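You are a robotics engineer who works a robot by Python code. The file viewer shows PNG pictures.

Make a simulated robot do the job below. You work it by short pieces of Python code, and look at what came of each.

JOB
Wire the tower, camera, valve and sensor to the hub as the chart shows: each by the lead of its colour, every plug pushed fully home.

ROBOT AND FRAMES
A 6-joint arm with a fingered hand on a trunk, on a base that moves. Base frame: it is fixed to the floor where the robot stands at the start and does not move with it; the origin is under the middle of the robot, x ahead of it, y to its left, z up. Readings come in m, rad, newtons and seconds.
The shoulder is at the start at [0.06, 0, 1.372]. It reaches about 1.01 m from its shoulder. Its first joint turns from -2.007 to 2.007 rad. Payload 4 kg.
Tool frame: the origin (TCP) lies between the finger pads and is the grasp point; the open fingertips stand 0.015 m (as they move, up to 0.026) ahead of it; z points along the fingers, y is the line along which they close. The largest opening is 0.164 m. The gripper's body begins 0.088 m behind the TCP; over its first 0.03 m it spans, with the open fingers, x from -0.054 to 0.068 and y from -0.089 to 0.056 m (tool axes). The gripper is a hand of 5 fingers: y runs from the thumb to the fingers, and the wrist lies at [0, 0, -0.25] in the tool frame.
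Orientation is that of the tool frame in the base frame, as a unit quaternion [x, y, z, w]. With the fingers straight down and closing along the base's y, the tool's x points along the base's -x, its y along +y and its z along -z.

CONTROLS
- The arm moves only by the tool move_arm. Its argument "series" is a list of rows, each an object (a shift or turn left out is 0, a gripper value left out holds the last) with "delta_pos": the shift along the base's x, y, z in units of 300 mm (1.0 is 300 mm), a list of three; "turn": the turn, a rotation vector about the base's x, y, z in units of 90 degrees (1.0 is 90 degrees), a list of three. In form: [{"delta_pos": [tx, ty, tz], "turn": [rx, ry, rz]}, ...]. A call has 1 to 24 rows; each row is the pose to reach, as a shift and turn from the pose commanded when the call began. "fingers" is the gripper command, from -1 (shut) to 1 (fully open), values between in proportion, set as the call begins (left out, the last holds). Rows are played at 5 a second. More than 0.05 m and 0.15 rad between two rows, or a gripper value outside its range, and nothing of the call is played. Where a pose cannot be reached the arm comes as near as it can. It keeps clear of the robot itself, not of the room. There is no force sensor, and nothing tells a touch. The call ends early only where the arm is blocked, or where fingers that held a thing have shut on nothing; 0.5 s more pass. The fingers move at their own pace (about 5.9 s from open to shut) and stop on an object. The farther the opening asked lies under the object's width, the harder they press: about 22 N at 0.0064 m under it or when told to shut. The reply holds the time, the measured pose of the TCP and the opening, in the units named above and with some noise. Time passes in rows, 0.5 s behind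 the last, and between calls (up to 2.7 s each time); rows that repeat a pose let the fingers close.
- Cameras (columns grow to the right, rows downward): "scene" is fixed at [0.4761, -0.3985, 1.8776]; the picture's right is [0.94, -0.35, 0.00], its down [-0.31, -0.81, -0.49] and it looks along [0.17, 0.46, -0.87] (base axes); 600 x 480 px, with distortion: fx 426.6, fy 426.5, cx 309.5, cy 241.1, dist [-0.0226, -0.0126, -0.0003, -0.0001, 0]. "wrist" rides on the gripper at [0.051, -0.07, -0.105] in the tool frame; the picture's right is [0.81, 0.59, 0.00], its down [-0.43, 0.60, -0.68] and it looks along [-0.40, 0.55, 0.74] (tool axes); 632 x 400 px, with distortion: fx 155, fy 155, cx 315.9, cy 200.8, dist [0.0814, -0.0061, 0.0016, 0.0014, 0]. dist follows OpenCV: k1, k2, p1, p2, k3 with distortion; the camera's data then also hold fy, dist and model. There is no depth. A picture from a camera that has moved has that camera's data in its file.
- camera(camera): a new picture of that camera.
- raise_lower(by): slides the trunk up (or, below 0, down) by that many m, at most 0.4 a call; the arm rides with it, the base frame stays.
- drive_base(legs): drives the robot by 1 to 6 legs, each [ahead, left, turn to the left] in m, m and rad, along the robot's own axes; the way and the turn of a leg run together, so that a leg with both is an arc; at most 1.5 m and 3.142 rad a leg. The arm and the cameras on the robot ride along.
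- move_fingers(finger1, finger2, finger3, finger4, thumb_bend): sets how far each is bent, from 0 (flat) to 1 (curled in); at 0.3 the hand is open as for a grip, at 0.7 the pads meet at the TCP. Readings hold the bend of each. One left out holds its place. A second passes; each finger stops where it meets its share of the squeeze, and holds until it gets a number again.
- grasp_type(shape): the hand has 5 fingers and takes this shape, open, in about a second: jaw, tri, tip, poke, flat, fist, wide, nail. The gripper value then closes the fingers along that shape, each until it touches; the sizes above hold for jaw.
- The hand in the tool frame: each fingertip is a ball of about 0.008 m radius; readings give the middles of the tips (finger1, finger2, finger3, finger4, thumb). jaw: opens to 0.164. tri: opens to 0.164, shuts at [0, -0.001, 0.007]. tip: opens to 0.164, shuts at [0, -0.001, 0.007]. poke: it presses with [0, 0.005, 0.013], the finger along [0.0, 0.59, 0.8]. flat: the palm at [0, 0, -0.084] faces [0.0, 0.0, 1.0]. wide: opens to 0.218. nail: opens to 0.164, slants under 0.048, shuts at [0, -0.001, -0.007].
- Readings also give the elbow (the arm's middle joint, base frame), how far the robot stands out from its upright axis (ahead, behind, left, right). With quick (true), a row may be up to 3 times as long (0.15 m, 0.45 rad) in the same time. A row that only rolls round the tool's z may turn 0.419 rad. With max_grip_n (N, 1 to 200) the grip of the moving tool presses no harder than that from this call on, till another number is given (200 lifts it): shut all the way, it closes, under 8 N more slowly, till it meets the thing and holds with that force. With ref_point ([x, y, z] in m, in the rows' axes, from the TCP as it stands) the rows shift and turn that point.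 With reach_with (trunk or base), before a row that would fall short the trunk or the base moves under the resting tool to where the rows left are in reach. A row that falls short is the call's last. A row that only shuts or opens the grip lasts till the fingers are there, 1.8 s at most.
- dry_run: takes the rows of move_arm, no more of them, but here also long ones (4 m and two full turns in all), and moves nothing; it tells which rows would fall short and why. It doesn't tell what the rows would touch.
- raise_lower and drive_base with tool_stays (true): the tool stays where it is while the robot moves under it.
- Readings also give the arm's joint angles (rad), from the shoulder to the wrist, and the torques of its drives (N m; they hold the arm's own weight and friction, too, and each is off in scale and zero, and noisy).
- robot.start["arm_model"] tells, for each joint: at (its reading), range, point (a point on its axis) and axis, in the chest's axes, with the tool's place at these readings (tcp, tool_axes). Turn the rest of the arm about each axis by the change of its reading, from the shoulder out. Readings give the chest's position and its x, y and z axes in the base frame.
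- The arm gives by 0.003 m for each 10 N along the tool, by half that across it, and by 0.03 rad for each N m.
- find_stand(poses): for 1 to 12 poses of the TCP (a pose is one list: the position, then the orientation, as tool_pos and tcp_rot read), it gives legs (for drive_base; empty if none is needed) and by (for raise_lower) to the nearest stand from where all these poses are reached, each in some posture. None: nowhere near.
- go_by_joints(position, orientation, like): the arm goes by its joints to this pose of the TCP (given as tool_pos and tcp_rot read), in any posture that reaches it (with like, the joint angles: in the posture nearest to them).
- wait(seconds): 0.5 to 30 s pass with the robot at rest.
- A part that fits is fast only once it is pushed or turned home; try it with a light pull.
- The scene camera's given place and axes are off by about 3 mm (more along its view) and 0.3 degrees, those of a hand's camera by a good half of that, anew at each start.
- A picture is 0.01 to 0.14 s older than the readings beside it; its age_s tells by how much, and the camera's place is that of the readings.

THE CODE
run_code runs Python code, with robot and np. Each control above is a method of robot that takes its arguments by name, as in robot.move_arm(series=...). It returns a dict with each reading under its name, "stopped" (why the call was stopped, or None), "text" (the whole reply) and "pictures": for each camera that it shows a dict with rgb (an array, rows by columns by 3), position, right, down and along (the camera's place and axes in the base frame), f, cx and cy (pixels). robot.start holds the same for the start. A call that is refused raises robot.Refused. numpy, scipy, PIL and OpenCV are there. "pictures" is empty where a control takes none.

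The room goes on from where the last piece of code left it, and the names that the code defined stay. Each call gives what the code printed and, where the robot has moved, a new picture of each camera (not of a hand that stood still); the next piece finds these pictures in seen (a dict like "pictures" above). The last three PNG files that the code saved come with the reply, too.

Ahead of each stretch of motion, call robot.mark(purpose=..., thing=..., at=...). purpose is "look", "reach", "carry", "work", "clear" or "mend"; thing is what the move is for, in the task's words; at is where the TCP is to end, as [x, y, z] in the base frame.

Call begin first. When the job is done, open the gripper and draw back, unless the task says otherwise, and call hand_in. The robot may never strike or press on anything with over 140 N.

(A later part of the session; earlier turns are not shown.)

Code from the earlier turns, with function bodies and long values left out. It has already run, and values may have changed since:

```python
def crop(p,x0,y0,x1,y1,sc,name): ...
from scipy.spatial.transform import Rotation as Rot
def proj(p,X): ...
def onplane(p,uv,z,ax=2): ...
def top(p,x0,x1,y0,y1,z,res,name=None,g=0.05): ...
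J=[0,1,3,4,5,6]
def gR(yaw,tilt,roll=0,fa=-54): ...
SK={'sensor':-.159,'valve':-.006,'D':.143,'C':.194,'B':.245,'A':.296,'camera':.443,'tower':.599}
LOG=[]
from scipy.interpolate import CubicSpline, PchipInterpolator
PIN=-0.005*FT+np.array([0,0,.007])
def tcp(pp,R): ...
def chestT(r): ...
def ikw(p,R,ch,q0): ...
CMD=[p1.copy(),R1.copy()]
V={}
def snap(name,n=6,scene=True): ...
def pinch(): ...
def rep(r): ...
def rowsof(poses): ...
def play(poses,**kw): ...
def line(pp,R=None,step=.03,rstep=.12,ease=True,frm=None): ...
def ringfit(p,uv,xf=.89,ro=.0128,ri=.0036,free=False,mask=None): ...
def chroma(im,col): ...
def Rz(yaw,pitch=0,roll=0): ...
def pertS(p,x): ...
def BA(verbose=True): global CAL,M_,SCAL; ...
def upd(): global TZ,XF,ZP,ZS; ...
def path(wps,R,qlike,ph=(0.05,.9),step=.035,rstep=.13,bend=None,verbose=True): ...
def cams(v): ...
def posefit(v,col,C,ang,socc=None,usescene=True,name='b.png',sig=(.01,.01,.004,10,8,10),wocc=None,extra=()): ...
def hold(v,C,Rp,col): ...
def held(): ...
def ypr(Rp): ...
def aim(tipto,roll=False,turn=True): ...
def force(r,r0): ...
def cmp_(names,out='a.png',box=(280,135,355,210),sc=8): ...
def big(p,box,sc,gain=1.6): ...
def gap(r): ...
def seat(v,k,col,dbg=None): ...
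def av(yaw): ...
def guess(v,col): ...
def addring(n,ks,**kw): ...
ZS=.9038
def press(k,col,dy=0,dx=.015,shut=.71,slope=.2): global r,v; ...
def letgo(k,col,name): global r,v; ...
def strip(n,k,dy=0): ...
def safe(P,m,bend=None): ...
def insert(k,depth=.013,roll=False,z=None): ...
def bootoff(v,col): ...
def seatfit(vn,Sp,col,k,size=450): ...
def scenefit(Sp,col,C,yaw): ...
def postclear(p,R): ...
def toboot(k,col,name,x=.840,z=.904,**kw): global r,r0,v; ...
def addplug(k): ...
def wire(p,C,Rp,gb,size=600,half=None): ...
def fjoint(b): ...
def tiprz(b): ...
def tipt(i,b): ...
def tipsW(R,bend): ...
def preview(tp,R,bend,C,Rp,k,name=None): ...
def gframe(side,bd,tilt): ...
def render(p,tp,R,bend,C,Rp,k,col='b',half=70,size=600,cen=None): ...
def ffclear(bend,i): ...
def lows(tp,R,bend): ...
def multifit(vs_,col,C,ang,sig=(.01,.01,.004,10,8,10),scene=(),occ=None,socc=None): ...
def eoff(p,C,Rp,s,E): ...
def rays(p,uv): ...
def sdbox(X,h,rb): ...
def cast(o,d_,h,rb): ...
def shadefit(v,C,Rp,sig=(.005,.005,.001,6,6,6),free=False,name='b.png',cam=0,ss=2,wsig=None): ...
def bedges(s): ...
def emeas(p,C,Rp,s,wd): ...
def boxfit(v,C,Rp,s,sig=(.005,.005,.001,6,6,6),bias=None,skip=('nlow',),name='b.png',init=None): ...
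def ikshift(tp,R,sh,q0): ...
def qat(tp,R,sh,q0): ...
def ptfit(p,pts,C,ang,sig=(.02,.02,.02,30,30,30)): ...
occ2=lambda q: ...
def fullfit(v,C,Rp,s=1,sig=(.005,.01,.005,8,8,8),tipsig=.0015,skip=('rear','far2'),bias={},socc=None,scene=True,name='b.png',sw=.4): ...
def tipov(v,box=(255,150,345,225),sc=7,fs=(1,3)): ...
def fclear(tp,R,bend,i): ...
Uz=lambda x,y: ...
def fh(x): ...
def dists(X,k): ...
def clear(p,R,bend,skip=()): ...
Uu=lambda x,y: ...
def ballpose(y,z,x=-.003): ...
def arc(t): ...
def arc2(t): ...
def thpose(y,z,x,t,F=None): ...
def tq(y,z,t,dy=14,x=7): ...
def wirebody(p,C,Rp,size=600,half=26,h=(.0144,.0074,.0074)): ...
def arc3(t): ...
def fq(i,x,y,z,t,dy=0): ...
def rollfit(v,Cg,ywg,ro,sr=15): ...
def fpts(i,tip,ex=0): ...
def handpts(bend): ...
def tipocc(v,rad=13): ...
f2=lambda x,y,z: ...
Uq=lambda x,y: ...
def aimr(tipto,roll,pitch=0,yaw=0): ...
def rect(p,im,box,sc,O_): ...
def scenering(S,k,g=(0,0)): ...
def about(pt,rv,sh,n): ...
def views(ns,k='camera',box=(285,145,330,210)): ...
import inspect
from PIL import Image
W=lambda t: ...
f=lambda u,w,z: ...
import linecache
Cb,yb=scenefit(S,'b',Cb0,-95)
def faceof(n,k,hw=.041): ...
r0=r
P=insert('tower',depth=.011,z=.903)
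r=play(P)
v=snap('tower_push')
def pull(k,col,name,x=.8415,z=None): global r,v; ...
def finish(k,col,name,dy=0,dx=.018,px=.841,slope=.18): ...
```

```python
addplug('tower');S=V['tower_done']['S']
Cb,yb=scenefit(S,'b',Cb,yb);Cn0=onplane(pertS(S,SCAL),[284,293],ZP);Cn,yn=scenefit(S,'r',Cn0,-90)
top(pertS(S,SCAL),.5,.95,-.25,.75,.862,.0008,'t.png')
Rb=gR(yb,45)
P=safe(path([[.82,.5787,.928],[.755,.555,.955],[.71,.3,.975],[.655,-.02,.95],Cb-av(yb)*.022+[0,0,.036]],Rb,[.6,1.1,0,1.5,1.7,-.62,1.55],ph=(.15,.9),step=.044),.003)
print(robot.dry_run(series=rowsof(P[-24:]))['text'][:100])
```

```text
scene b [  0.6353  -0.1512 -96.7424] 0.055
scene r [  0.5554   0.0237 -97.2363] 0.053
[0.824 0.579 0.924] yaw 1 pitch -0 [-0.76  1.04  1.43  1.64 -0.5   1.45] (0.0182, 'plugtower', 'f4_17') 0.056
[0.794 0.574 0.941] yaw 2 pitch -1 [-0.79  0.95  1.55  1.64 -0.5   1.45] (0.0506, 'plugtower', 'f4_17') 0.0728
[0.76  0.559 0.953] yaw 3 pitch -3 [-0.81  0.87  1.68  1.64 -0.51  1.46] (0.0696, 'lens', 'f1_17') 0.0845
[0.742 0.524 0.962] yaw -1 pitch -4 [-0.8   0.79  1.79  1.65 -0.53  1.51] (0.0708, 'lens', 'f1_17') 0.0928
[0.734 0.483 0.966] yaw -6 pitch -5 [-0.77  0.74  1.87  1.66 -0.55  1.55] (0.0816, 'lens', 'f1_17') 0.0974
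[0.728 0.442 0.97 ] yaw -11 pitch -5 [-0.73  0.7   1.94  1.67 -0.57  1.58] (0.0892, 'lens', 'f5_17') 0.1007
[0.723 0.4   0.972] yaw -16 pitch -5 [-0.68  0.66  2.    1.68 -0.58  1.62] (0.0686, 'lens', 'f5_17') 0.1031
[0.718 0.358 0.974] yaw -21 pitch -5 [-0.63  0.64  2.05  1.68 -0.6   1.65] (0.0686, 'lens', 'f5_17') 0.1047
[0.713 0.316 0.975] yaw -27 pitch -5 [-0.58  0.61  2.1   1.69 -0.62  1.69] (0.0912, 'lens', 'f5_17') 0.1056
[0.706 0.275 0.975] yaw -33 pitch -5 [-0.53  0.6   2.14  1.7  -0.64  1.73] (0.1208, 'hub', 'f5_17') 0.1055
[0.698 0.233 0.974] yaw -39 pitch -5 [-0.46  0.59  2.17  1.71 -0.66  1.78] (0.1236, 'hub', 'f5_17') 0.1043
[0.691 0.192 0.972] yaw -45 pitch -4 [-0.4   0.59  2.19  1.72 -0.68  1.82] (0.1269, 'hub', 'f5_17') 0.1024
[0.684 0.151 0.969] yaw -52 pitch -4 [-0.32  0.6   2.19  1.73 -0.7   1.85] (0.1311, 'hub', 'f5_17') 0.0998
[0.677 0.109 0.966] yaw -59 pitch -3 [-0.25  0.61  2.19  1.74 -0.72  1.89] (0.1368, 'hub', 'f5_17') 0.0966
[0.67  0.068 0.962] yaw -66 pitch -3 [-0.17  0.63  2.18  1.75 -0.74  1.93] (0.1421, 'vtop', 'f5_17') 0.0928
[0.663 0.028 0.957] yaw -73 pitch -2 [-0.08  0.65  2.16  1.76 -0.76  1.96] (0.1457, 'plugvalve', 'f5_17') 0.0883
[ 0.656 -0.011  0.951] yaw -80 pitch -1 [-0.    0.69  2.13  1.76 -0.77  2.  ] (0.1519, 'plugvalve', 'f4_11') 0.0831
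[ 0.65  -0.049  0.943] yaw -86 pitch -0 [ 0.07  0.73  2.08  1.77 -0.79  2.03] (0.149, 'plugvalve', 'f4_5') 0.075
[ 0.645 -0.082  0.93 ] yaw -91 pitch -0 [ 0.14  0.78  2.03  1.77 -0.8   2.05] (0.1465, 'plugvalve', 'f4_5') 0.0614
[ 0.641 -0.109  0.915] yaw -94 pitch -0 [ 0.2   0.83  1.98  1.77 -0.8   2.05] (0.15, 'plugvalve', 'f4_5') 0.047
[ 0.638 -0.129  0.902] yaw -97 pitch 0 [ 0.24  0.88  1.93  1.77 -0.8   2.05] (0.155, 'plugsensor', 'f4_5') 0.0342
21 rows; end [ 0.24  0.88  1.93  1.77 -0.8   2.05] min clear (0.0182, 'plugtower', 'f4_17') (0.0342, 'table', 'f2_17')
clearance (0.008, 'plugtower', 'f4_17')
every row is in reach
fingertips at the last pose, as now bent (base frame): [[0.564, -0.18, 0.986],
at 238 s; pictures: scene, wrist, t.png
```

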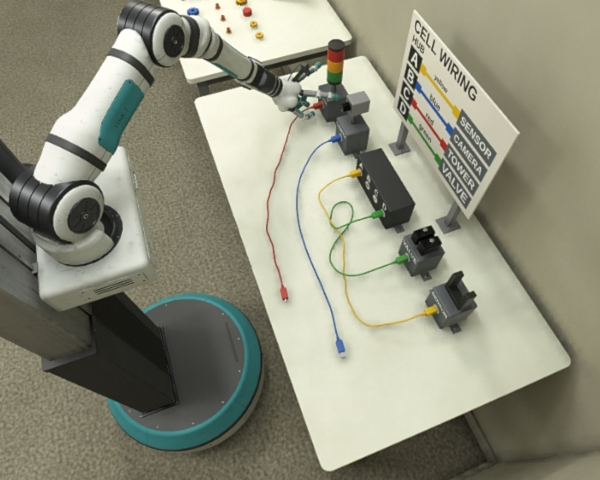

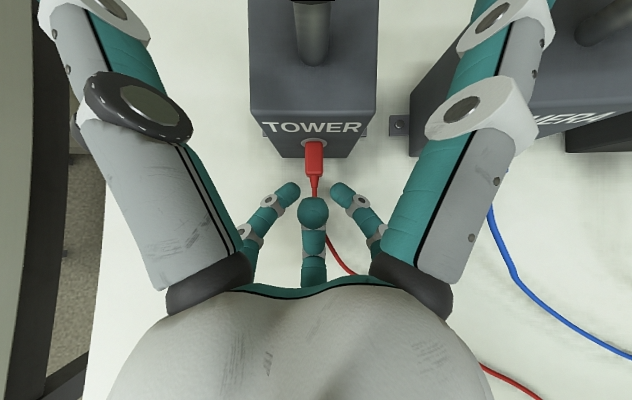

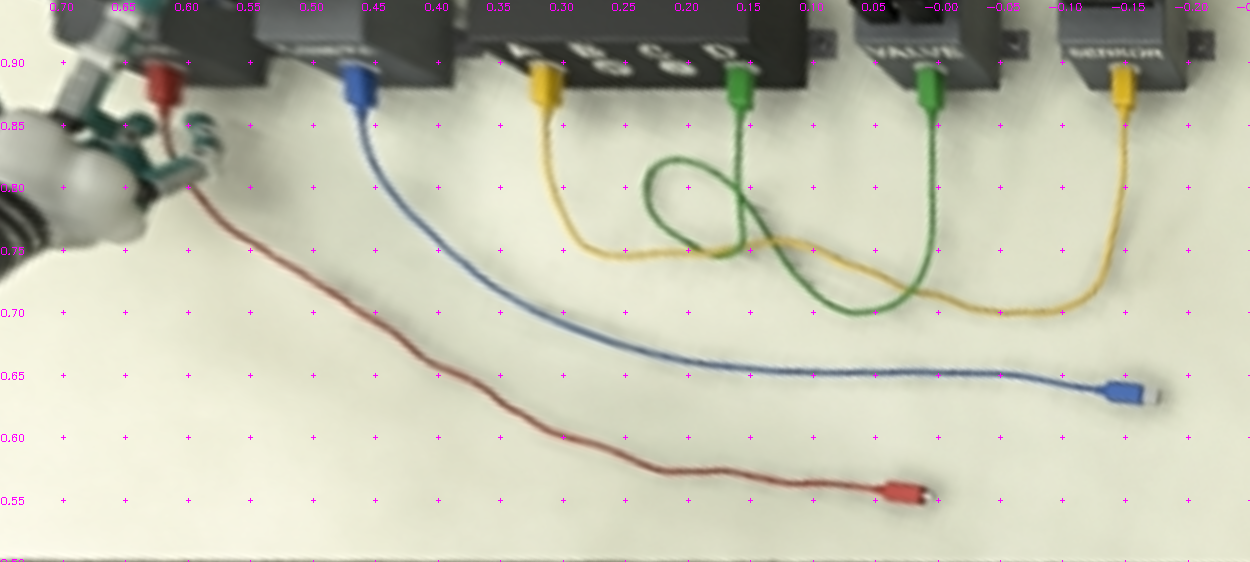

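```python
robot.mark(purpose='reach',thing='blue lead: plug for hub socket B',at=tcp(Cb,Rb).tolist())
r=play(P)
v=snap('bN_hover');C,Rp,tip=posefit(v,'b',Cb+[.001,-.001,0],[yb,0,0],usescene=False,sig=(.01,.01,.0005,10,2,2))
crop(v,275,130,355,210,10,'a.png')
```

```text
t 243.4 stop None pinch [ 0.6379 -0.1294  0.9024] err mm [-0.2  0.2  1. ] deg [-0.02 -0.04  0.37] q [ 0.24  0.87  1.94  1.77 -0.79  2.05] tq [  0.23 -21.34  -5.84  -0.27  -0.85   0.01] bend [0.0, 0.62, 1.0, 0.62, 0.09] chest z 1.2618
C [ 0.6384 -0.1543  0.8662] ypr [-96.5  -2.1   0.1] sd [0.1 0.2 0.5 0.2 1.7 0.9] tip [ 0.6352 -0.1824  0.8651] C-pinch mm [  0.5 -24.9 -36.2] rms 0.15
at 243 s; pictures: scene, wrist, b.png, a.png
```

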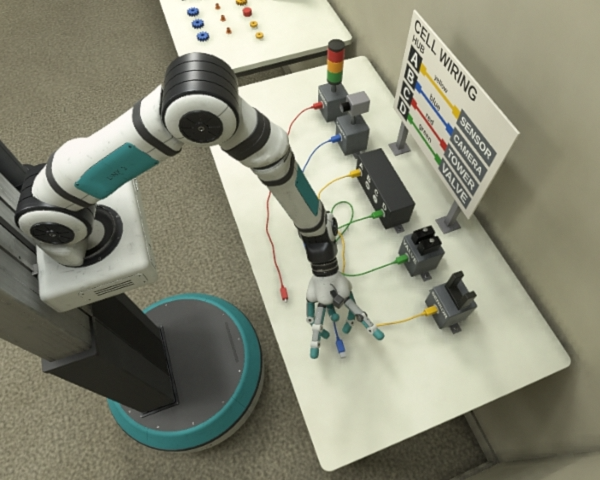

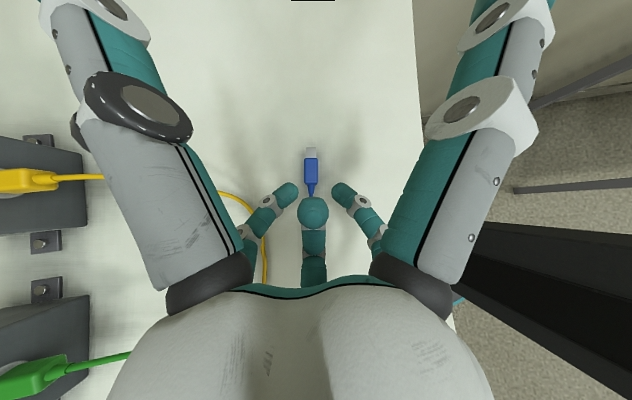

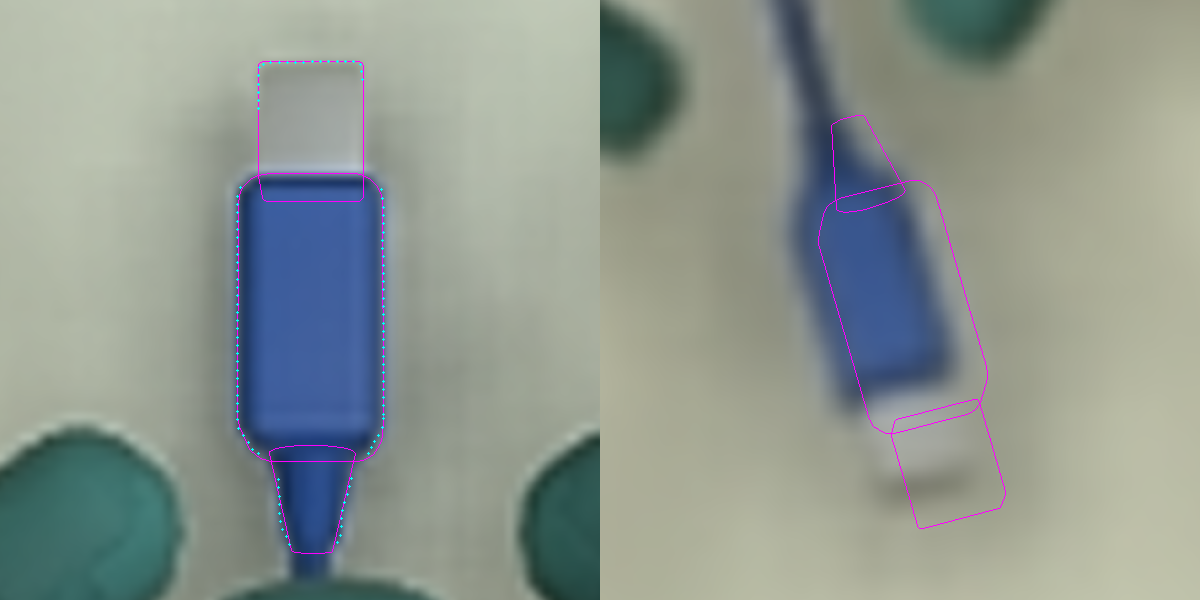

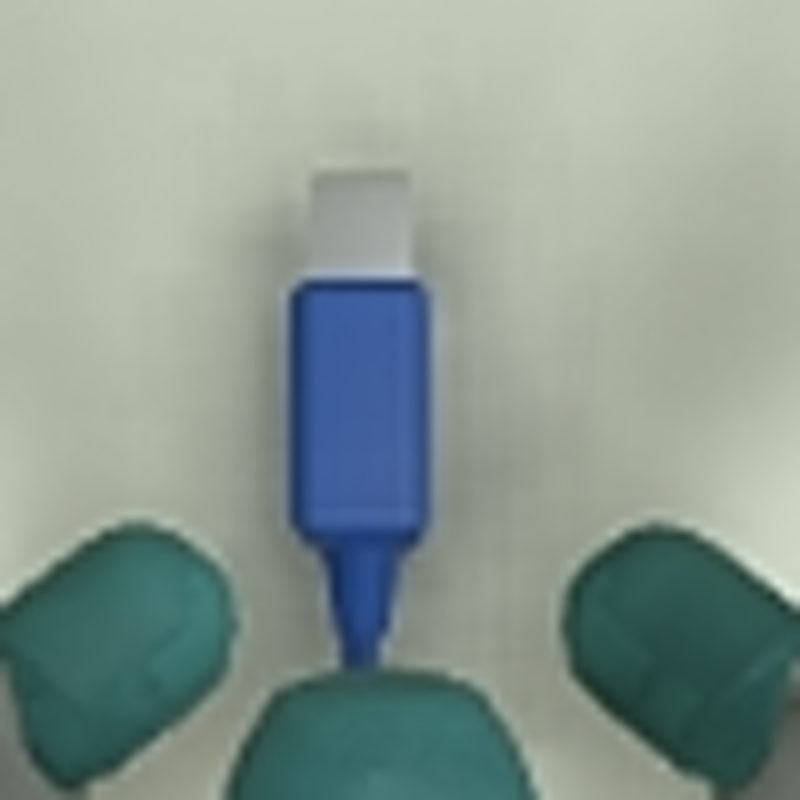

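```python
Cb=C.copy();yb=-96.5;tg=Cb-av(yb)*.0035;tg[2]=.871
r=play(safe(line(tg,step=.016),.003));print(gap(r))
v=snap('bN_down',scene=False)
r=robot.move_fingers(finger2=.66,finger4=.66);rep(r);print(gap(r))
v=snap('bN_touch',scene=False)
r=robot.move_fingers(finger2=.8,finger4=.8);rep(r);print(gap(r))
v=snap('bN_shut');C,Rp,tip=posefit(v,'b',Cb+av(yb)*.002+[0,0,.001],[yb,0,0],usescene=False,sig=(.01,.01,.002,10,4,8))
cmp_(['bN_down','bN_touch','bN_shut'],box=(280,140,350,220),sc=7)
Image.fromarray(np.hstack([big(V[n]['S'],(320,325,365,370),14,1.2) for n in('bN_hover','bN_shut')])).save('c.png')
```

```text
clearance (0.1445, 'plugsensor', 'f4_5')
t 244.7 stop None pinch [ 0.6388 -0.1508  0.871 ] err mm [ 1.5 -0.8  1. ] deg [ 0.12 -0.03  0.32] q [ 0.29  0.96  1.88  1.7  -0.78  2.08] tq [  0.45 -21.42  -5.12  -0.27  -0.8    0.03] bend [0.0, 0.62, 1.0, 0.62, 0.09] chest z 1.2618
(0.0471, array([0.0156, 0.0201, 0.0067]), array([-0.023 , -0.0069,  0.0069]))
t 245.7 stop None pinch [ 0.6388 -0.1508  0.871 ] err mm [ 1.2 -0.8  0.8] deg [ 0.12 -0.03  0.32] q [ 0.29  0.96  1.88  1.7  -0.78  2.08] tq [ -0.15 -22.14  -5.52  -0.24  -0.88  -0.02] bend [0.0, 0.66, 1.0, 0.66, 0.1] chest z 1.2618
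(0.0319, array([0.01  , 0.013 , 0.0054]), array([-0.0164, -0.0048,  0.0066]))
t 246.6 stop None pinch [ 0.6388 -0.1508  0.871 ] err mm [ 1.1 -0.8  0.8] deg [ 0.12 -0.03  0.32] q [ 0.29  0.96  1.88  1.7  -0.78  2.08] tq [  0.08 -22.06  -5.22  -0.22  -0.94   0.01] bend [0.0, 0.68, 1.0, 0.68, 0.1] chest z 1.2618
(0.0274, array([0.0097, 0.0101, 0.0051]), array([-0.0125, -0.0059,  0.0045]))
C [ 0.6369 -0.1542  0.8686] ypr [-89.1  -2.3   6. ] sd [0.1 0.6 1.9 0.3 1.9 1.3] tip [ 0.6373 -0.1825  0.8675] C-pinch mm [-1.9 -3.3 -2.4] rms 0.23
at 247 s; pictures: scene, wrist, b.png, a.png, c.png
```

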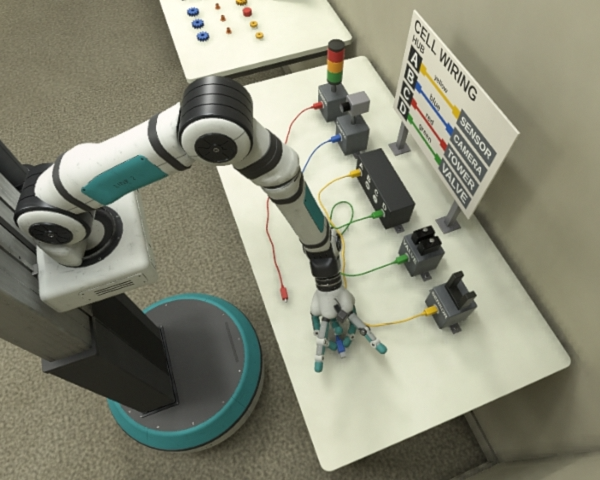

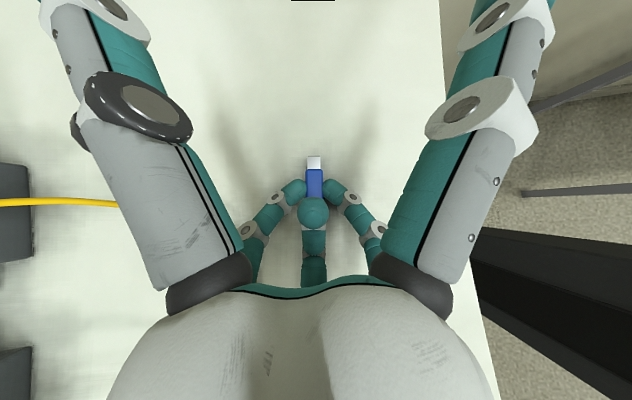

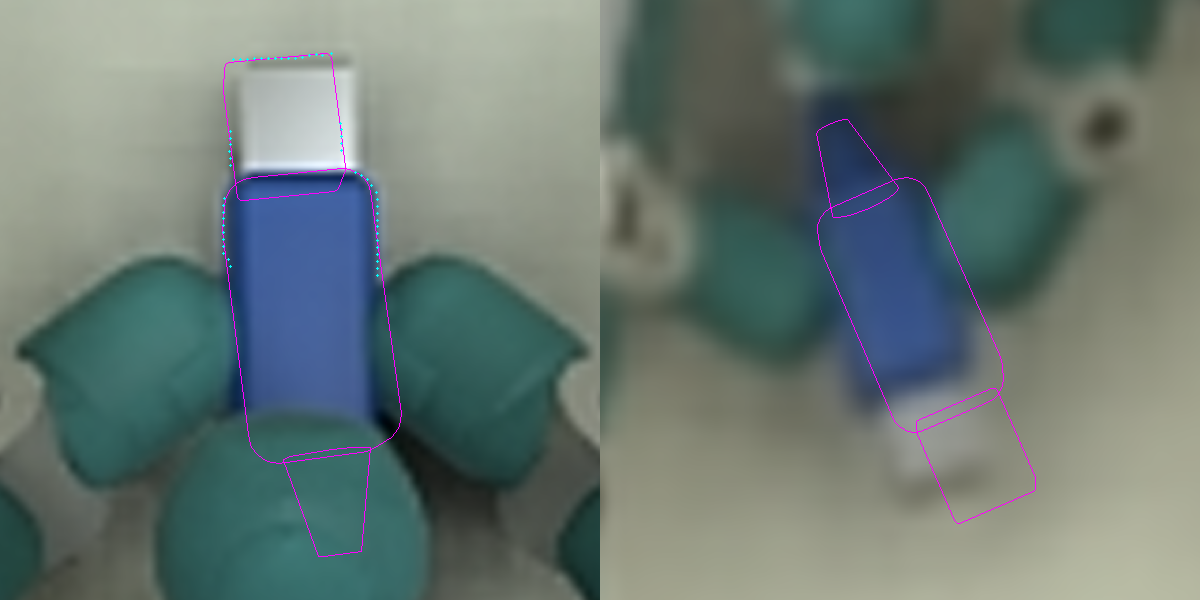

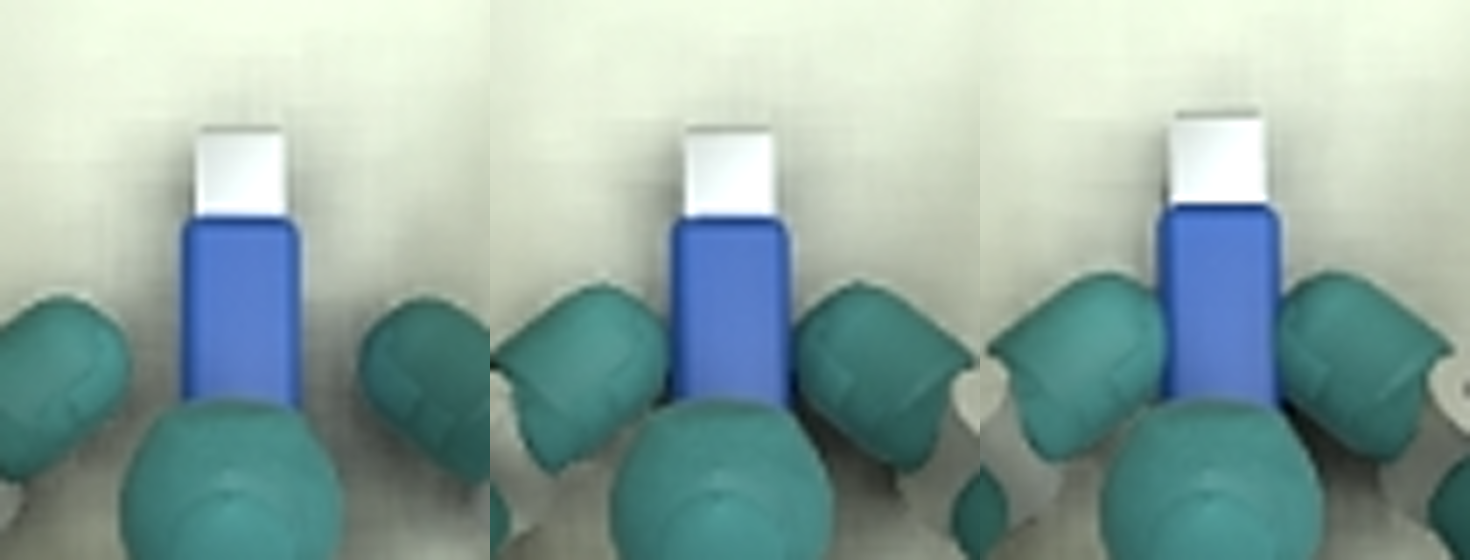

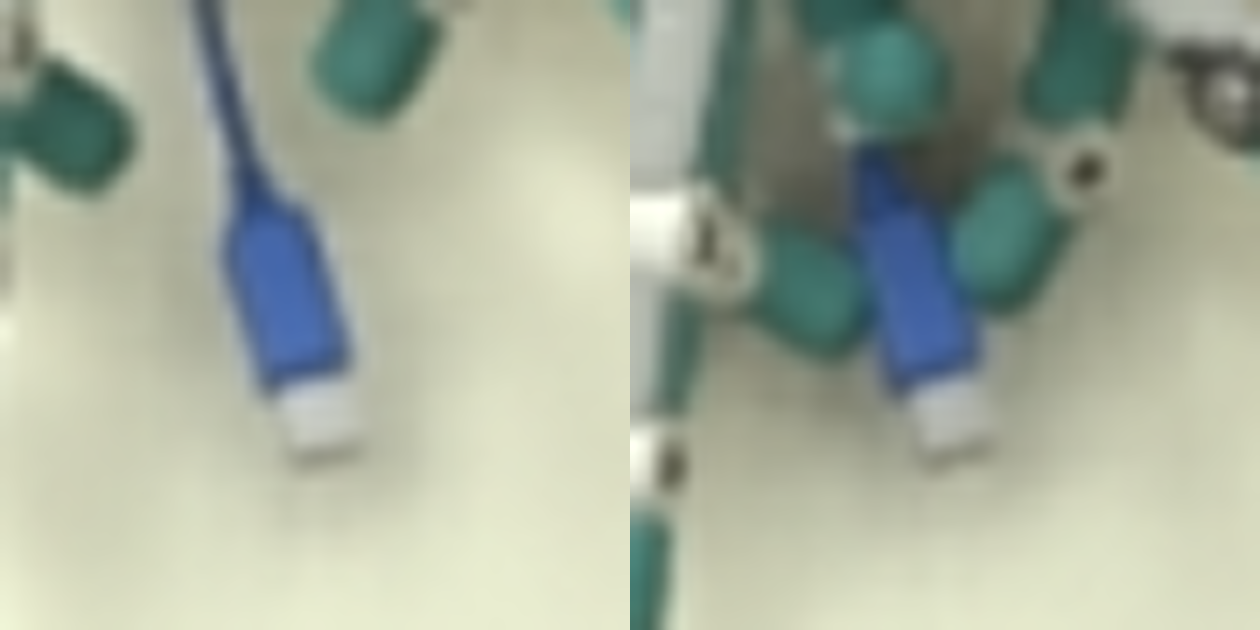

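```python
for n in('bN_touch','bN_shut'):
    C_,a_=multifit([V[n]],'b',Cb+[0,0,.001],[-96,0,0],sig=(.01,.01,.002,1,2,6),occ=tipocc(V[n]))
hold(V['bN_shut'],C_,Rz(a_[0],0,0),'b')
def ypath(wps,yaws,R,step=.03,rstep=.12):
    """pinch along a smooth curve, the hand's heading set at each waypoint"""
    r=LOG[-1];ch=chestT(r);a_t=gR(0,45).T@[1,0,0];yw=lambda R:np.degrees(np.arctan2(*(R@a_t)[[1,0]]))
    Y=np.r_[yw(CMD[1]),yaws,yw(R)];Pw=np.vstack([pinch(),wps]);sl=np.r_[0,np.cumsum(np.linalg.norm(np.diff(Pw,axis=0),axis=1)**.7)];sl/=sl[-1];cs=PchipInterpolator(sl,Pw);cy=PchipInterpolator(sl,Y)
    e0=Rot.from_matrix(gR(Y[0],45).T@CMD[1]).as_rotvec();e1=Rot.from_matrix(gR(Y[-1],45).T@R).as_rotvec()
    def at(t): Rt=gR(cy(t),45)@Rot.from_rotvec(e0+(e1-e0)*t).as_matrix();return tcp(cs(t),Rt),Rt
    ts=np.linspace(0,1,101);PS=[at(t) for t in ts];q=np.array(r['joint angles']);Q=[]
    for p_,R_ in PS: q,e=ikw(p_,R_,ch,q);assert e<1e-4;Q.append(q.copy())
    Q=np.array(Q);ds=[0]+[max(np.linalg.norm(a[0]-b_[0])/step,Rot.from_matrix(a[1]@b_[1].T).magnitude()/rstep,np.abs(qq).max()/.22) for a,b_,qq in zip(PS[1:],PS[:-1],np.diff(Q,axis=0))]
    cu=np.cumsum(np.array(ds)*(1+.9*np.exp(-ts/.06)+.9*np.exp(-(1-ts)/.06)));n=int(np.ceil(cu[-1]));tt=np.interp(np.arange(1,n+1)/n*cu[-1],cu,ts);out=[at(t) for t in tt]
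    for t,(p_,R_) in zip(tt,out): print(np.round(cs(t),3),'yaw %.0f'%cy(t),np.round([np.interp(t,ts,Q[:,j]) for j in J],2),clear(p_,R_,r['bend'],skip=('table',))[0])
    print(n);return out
pp,R=aim([XF-.022,SK['B'],ZS],roll=True);print(pp)
P=safe(ypath([[.643,-.15,.897],[.715,-.11,.922],[.768,0,.934],[.782,.13,.934],[.795,.218,.922],pp],[-92,-55,-12,12,6],R,step=.034),.004)
p=cams(V['camera_back'])[0];print('loop',onplane(p,[515,203],.861),onplane(pertS(V['camera_back']['S'],SCAL),[343,202],.861))
```

```text
C [ 0.6376 -0.1533  0.8667] ypr [-95.4  -0.3   3.3] sd [0.5 0.5 1.5 0.4 2.  6.1]
C [ 0.6375 -0.1538  0.8717] ypr [-95.8   0.3  -0.3] sd [0.4 0.6 1.7 0.5 2.  5.3]
[0.8305 0.2352 0.9031]
[ 0.641 -0.15   0.892] yaw -94 [ 0.29  0.9   1.92  1.67 -0.77  2.06] (0.1491, 'plugsensor', 'f5_17')
[ 0.649 -0.148  0.903] yaw -88 [ 0.29  0.86  1.97  1.58 -0.74  2.07] (0.1401, 'plugsensor', 'f5_17')
[ 0.661 -0.143  0.908] yaw -82 [ 0.28  0.84  2.    1.47 -0.71  2.08] (0.126, 'plugsensor', 'f5_17')
[ 0.674 -0.136  0.912] yaw -76 [ 0.28  0.82  2.03  1.35 -0.68  2.1 ] (0.1129, 'plugsensor', 'f5_17')
[ 0.688 -0.129  0.916] yaw -69 [ 0.28  0.81  2.05  1.22 -0.65  2.13] (0.103, 'plugsensor', 'f5_17')
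[ 0.701 -0.121  0.919] yaw -63 [ 0.28  0.79  2.07  1.08 -0.62  2.16] (0.0962, 'plugsensor', 'f5_17')
[ 0.713 -0.112  0.921] yaw -56 [ 0.29  0.78  2.09  0.93 -0.59  2.2 ] (0.0913, 'sensor', 'f5_17')
[ 0.723 -0.101  0.924] yaw -50 [ 0.3   0.77  2.11  0.77 -0.57  2.25] (0.0861, 'sensor', 'f5_17')
[ 0.732 -0.088  0.926] yaw -43 [ 0.31  0.75  2.12  0.61 -0.56  2.3 ] (0.0817, 'vtop', 'f5_17')
[ 0.741 -0.073  0.929] yaw -36 [ 0.31  0.74  2.14  0.45 -0.55  2.36] (0.0698, 'vtop', 'f5_17')
[ 0.75  -0.056  0.931] yaw -30 [ 0.31  0.74  2.15  0.28 -0.54  2.41] (0.065, 'vtop', 'f5_17')
[ 0.758 -0.037  0.932] yaw -23 [ 0.32  0.73  2.15  0.12 -0.53  2.47] (0.0621, 'vtop', 'f5_17')
[ 0.764 -0.016  0.934] yaw -16 [ 0.31  0.73  2.16 -0.04 -0.53  2.53] (0.0616, 'vtop', 'f5_17')
[0.77  0.009 0.934] yaw -10 [ 0.3   0.72  2.16 -0.19 -0.53  2.58] (0.0704, 'plugvalve', 'f4_17')
[0.773 0.036 0.934] yaw -3 [ 0.29  0.72  2.16 -0.33 -0.54  2.63] (0.0706, 'plugvalve', 'f2_17')
[0.776 0.065 0.934] yaw 4 [ 0.26  0.72  2.16 -0.46 -0.55  2.67] (0.0632, 'vtop', 'f1_17')
[0.779 0.098 0.934] yaw 10 [ 0.23  0.73  2.16 -0.54 -0.55  2.7 ] (0.057, 'vtop', 'f1_17')
[0.782 0.13  0.934] yaw 12 [ 0.16  0.72  2.16 -0.51 -0.55  2.69] (0.0549, 'plugD', 'f2_17')
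[0.785 0.163 0.932] yaw 11 [ 0.07  0.73  2.16 -0.37 -0.55  2.64] (0.0518, 'plugD', 'f2_17')
[0.789 0.194 0.928] yaw 9 [-0.02  0.74  2.15 -0.19 -0.54  2.58] (0.06, 'plugD', 'f2_17')
[0.796 0.22  0.921] yaw 6 [-0.11  0.77  2.12  0.01 -0.53  2.51] (0.0545, 'hub', 'f1_17')
[0.814 0.231 0.912] yaw 2 [-0.16  0.82  2.05  0.17 -0.51  2.45] (0.0355, 'plugA', 'f4_17')
[0.831 0.235 0.903] yaw -1 [-0.18  0.86  1.98  0.29 -0.49  2.39] (0.0205, 'plugA', 'f4_15')
23
clearance (0.0205, 'plugA', 'f4_15')
loop [0.8248 0.21   0.861 ] [0.8071 0.2304 0.861 ]
at 247 s; pictures: b.png
```

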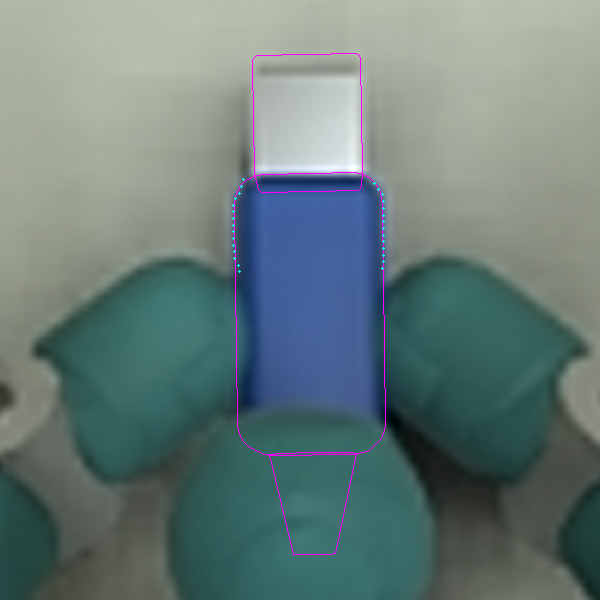

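```python
hold(V['bN_shut'],np.array([.6374,-.1544,.8695]),Rz(-95.8,0,0),'b')
pp,R=aim([XF-.018,SK['B'],ZS],roll=True)
import io,contextlib
with contextlib.redirect_stdout(io.StringIO()):
    P=safe(ypath([[.643,-.15,.897],[.715,-.11,.922],[.768,0,.934],[.782,.13,.934],[.795,.218,.922],pp],[-92,-55,-12,12,6],R,step=.034),.004)
t=robot.dry_run(series=rowsof(P))['text'];print(len(P),t[:60]);assert t.startswith('every')
robot.mark(purpose='carry',thing='blue lead: plug to hub socket B',at=P[-1][0].tolist())
r=play(P);print(gap(r))
v=snap('B_pre',n=10);addring('B_pre',['C'])
p=cams(v)[0];print('B',ringfit(p,proj(p,[XF,SK['B'],ZS])[0],xf=XF,ro=.0123,ri=.0060)[1])
C,Rp,tip=held();print('expected',C,ypr(Rp),tip)
C_,a_=multifit([v],'b',C,ypr(Rp),sig=(.01,.01,.002,3,4,6),occ=tipocc(v))
crop(v,255,100,375,220,7,'a.png');crop(v['S'],325,160,385,205,16,'c.png')
```

```text
23 every row is in reach
fingertips at the last pose, as now be
t 252.2 stop None pinch [0.8339 0.2353 0.9053] err mm [ 2.7 -1.   0.7] deg [-0.01 -0.25  0.09] q [-0.17  0.85  1.97  0.29 -0.48  2.39] tq [  0.26 -22.22  -6.07  -0.09  -0.89   0.04] bend [0.0, 0.68, 1.0, 0.68, 0.1] chest z 1.2615
(0.0274, array([0.0097, 0.0101, 0.0051]), array([-0.0125, -0.0059,  0.0045]))
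C ring [0.1821 0.8993 0.0125 0.003 ] 6.9
B [ 0.2337  0.8991  0.0125  0.0061 -0.0445]
expected [0.8376 0.2343 0.9038] [ 0. -0.  0.] [0.8659 0.2343 0.9038]
C [0.8369 0.2346 0.9059] ypr [-0.4  1.5  0.8] sd [0.7 0.4 1.8 0.6 4.2 5.4]
at 252 s; pictures: scene, wrist, b.png, a.png, c.png
```

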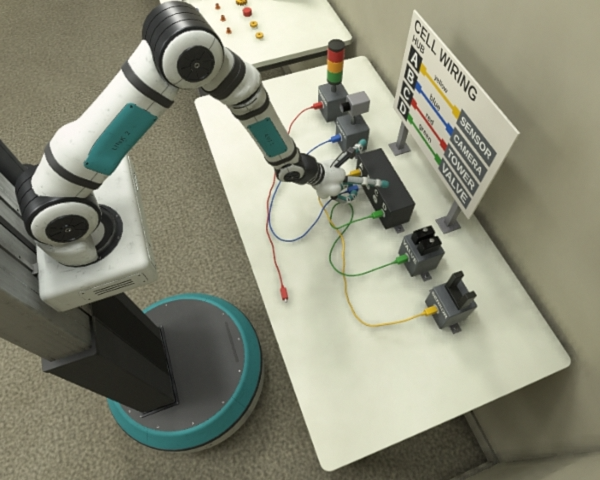

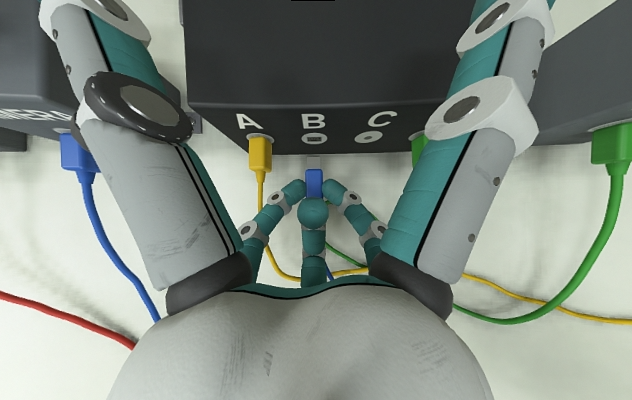

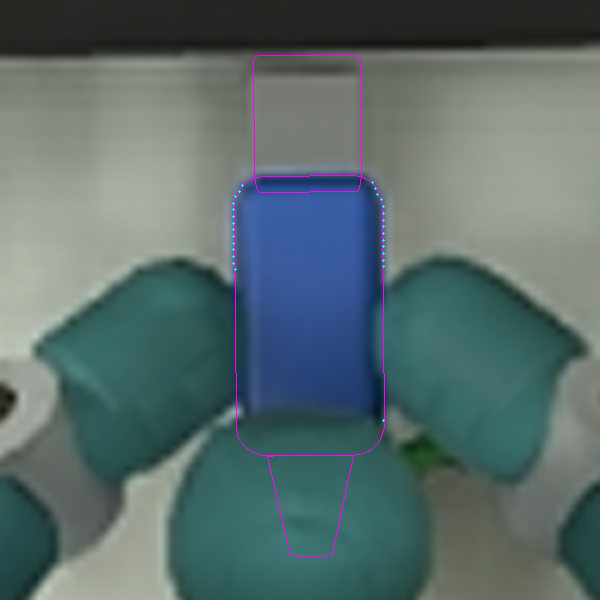

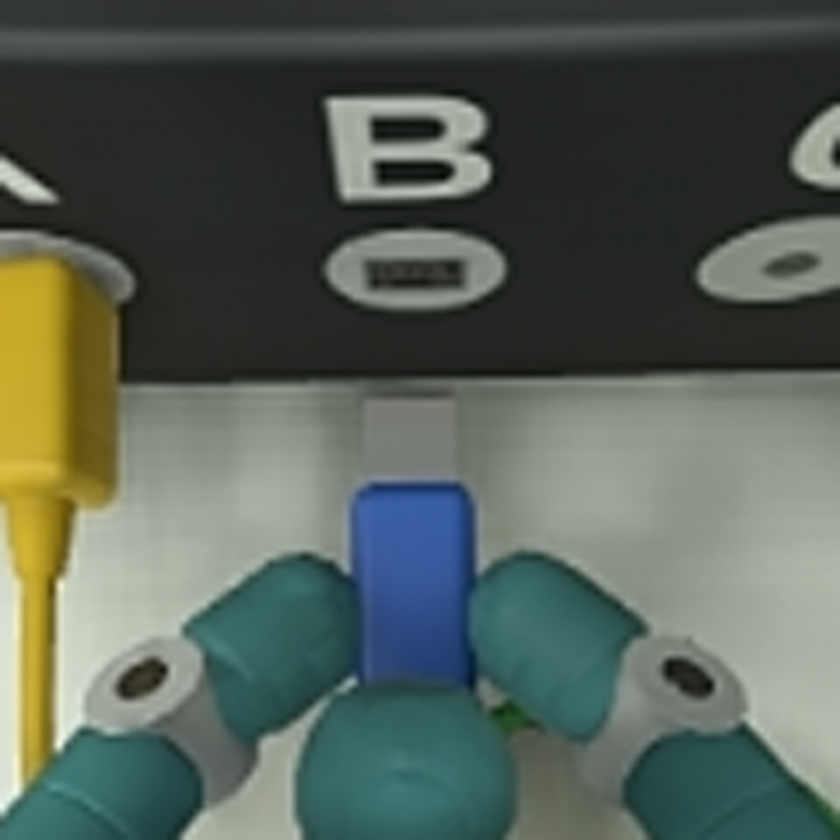

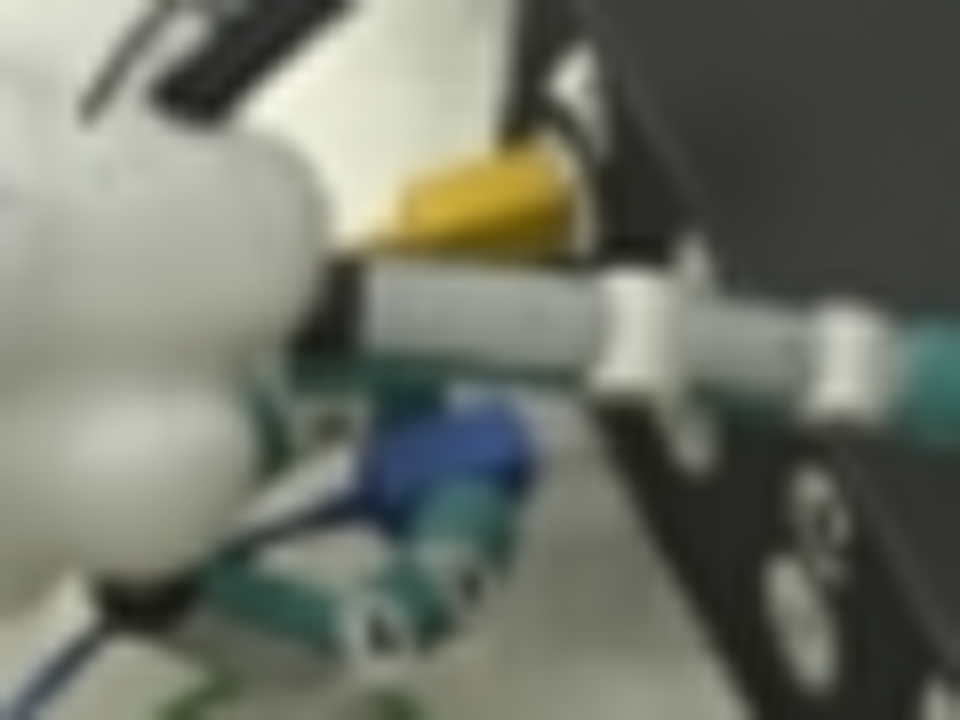

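```python
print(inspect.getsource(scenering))
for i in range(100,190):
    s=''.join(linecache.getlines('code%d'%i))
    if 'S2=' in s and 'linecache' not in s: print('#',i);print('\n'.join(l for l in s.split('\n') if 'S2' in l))
def widths(n,col='b'):
    p=cams(V[n])[0];cr=chroma(p['rgb'],col);m=cr[140:197,305:322].mean(1);y0=140+np.argmax(m>.5*np.percentile(m,90));o=[]
    for y in range(y0+3,y0+9):
        row=cr[y,298:330];c=np.median(row[11:19]);a=np.clip((row-np.median(row[[0,1,2,-1,-2,-3]]))/(c-np.median(row[[0,1,2,-1,-2,-3]])),0,1);xs=np.linspace(0,31,3101);ai=np.interp(xs,np.arange(32),a);o.append((ai>.5).sum()/100)
    print(n,y0,np.round(o,2),round(np.mean(o),2),'pinch z',round((V[n]['tp']+V[n]['R']@PIN)[2],4))
for n in('camera_back','camera_done','bN_down','bN_touch','bN_shut','B_pre'): widths(n)
cmp_(['bN_touch','bN_shut','B_pre'],box=(298,150,330,200),sc=14)
```

```text
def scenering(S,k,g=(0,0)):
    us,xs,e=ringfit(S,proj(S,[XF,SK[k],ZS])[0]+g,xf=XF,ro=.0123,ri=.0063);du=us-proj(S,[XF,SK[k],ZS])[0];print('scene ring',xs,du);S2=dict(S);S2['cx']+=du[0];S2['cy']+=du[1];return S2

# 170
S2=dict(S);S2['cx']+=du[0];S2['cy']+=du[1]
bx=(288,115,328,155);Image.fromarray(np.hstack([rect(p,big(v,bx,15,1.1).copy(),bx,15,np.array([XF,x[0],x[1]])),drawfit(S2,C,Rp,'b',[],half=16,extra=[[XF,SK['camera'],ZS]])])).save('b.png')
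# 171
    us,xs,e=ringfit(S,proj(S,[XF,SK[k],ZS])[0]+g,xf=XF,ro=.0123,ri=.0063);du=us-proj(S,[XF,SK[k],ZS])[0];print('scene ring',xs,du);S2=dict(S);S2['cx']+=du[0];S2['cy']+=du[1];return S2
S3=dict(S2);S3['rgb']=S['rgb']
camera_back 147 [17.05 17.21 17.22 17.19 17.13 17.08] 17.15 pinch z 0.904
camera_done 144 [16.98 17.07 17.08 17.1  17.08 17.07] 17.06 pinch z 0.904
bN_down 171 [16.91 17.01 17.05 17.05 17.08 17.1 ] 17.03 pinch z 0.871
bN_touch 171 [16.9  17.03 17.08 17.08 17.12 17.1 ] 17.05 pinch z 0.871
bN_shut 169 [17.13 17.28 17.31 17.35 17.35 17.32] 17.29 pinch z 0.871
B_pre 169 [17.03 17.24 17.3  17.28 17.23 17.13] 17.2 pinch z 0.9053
at 252 s; pictures: a.png
```

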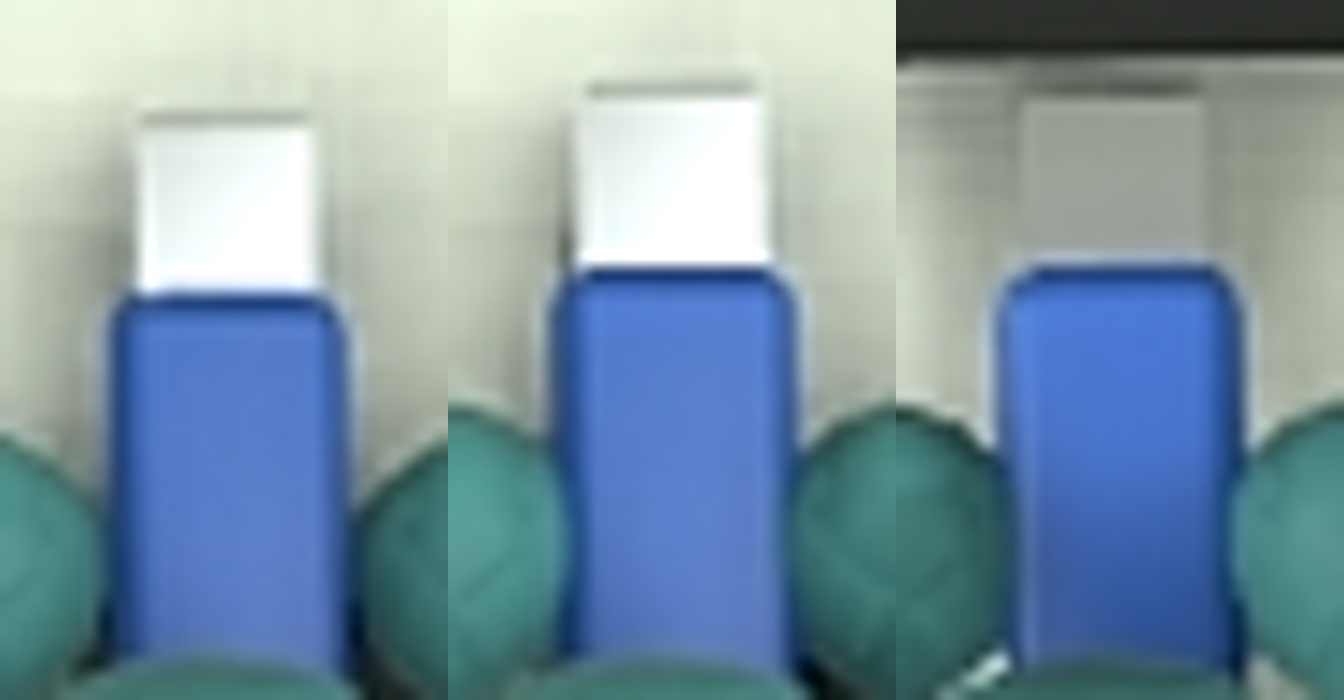

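```python
v=V['B_pre'];p=cams(v)[0];zc=.9036
tipm=onplane(p,[298+(1114-896+.5)/14-.5,150+(86+.5)/14-.5],zc+.002);fr=onplane(p,[298+(1121-896+.5)/14-.5,150+(266+.5)/14-.5],zc+.0065);print(tipm,fr)
Cc=np.array([fr[0]-.015,tipm[1]+.0002,zc]);hold(v,Cc,Rz(0,0,4),'b');print(held()[2])
SK['B']=.2336;XB=.8818
pp,R=aim([XB-.0025,SK['B'],.9037],roll=True)
P=safe(line(pp,R,step=.008,rstep=.04),.002)
robot.mark(purpose='work',thing='blue plug into hub socket B',at=(P[-1][0]+[.012,0,0]).tolist())
r=play(P);r0=r
v=snap('B_near',n=10);addring('B_near',['C']);p=cams(v)[0];print('B',ringfit(p,proj(p,[XB,SK['B'],ZS])[0],xf=XB,ro=.0123,ri=.0060)[1])
cmp_(['B_near'],box=(294,138,336,190),sc=16);crop(v['S'],335,165,385,205,18,'c.png')
```

```text
[0.8652 0.2346 0.9056] [0.8521 0.2343 0.9101]
[0.8654 0.2348 0.9036]
clearance (0.0077, 'plugA', 'f4_11')
t 253.3 stop None pinch [0.8478 0.2342 0.9054] err mm [ 0.7 -1.   0.4] deg [0.16 0.19 0.1 ] q [-0.19  0.87  1.92  0.44 -0.46  2.22] tq [ -0.43 -22.31  -6.9   -0.05  -1.08   0.06] bend [0.0, 0.68, 1.0, 0.68, 0.1] chest z 1.2615
C ring [0.1815 0.8991 0.0125 0.0025] 6.9
B [0.2336 0.9035 0.0124 0.0075 0.9001]
at 253 s; pictures: scene, wrist, a.png, c.png
```

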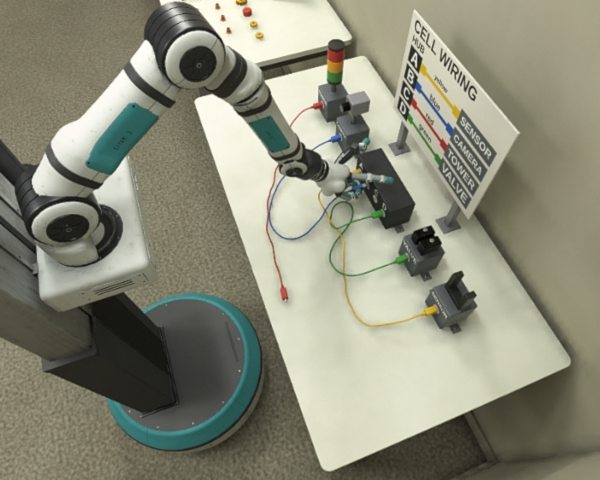

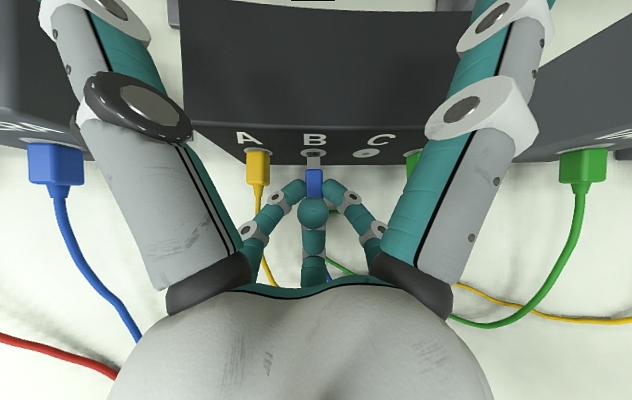

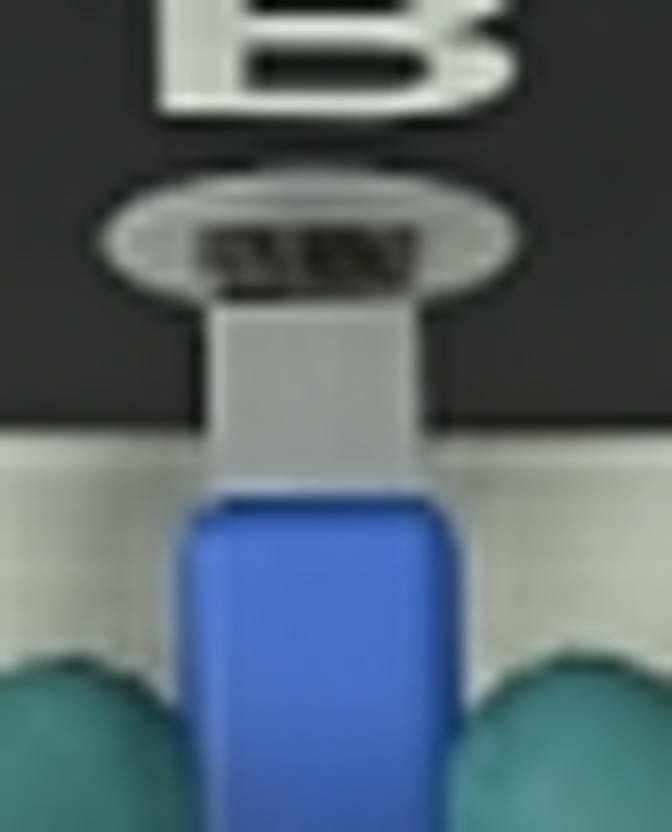

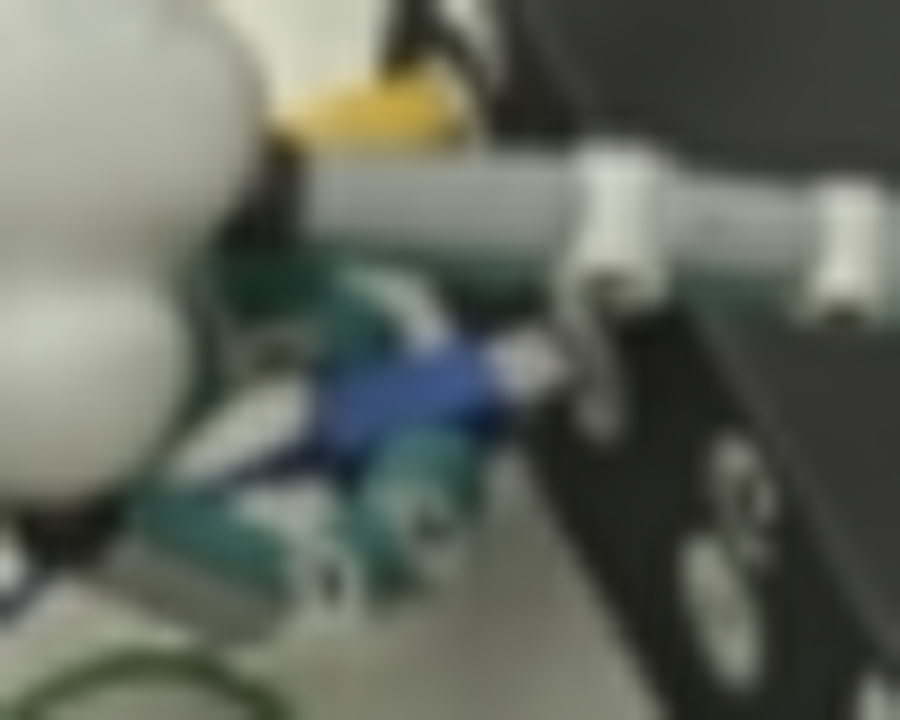

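```python
pp=pinch()+[0,.0002,0];R=CMD[1]
P=safe([(tcp(pp+[d_,0,.28*max(0,d_-.007)],R),R) for d_ in np.linspace(0,.0135,7)[1:]],.002)
for b in(.622,.635,.645): print(b,clear(*P[-1],[0,b,1,b,.1],skip=('table',))[:2])
r=play(P);print('F',force(r,r0),gap(r))
v=snap('B_push');seat(v,'B','b');cmp_(['B_near','B_push'],box=(280,135,350,215),sc=9);crop(v['S'],335,165,385,205,18,'c.png')
```

```text
clearance (0.0018, 'plugA', 'f4_11')
Traceback (most recent call last):
  File "code212", line 2, in <module>
    P=safe([(tcp(pp+[d_,0,.28*max(0,d_-.007)],R),R) for d_ in np.linspace(0,.0135,7)[1:]],.002)
  File "code55", line 8, in safe
    print('clearance',min(o));assert min(o)[0]>m,'too close';return P
                                     ^^^^^^^^^^^
AssertionError: too close
at 253 s; pictures: none, as the robot has not moved
```

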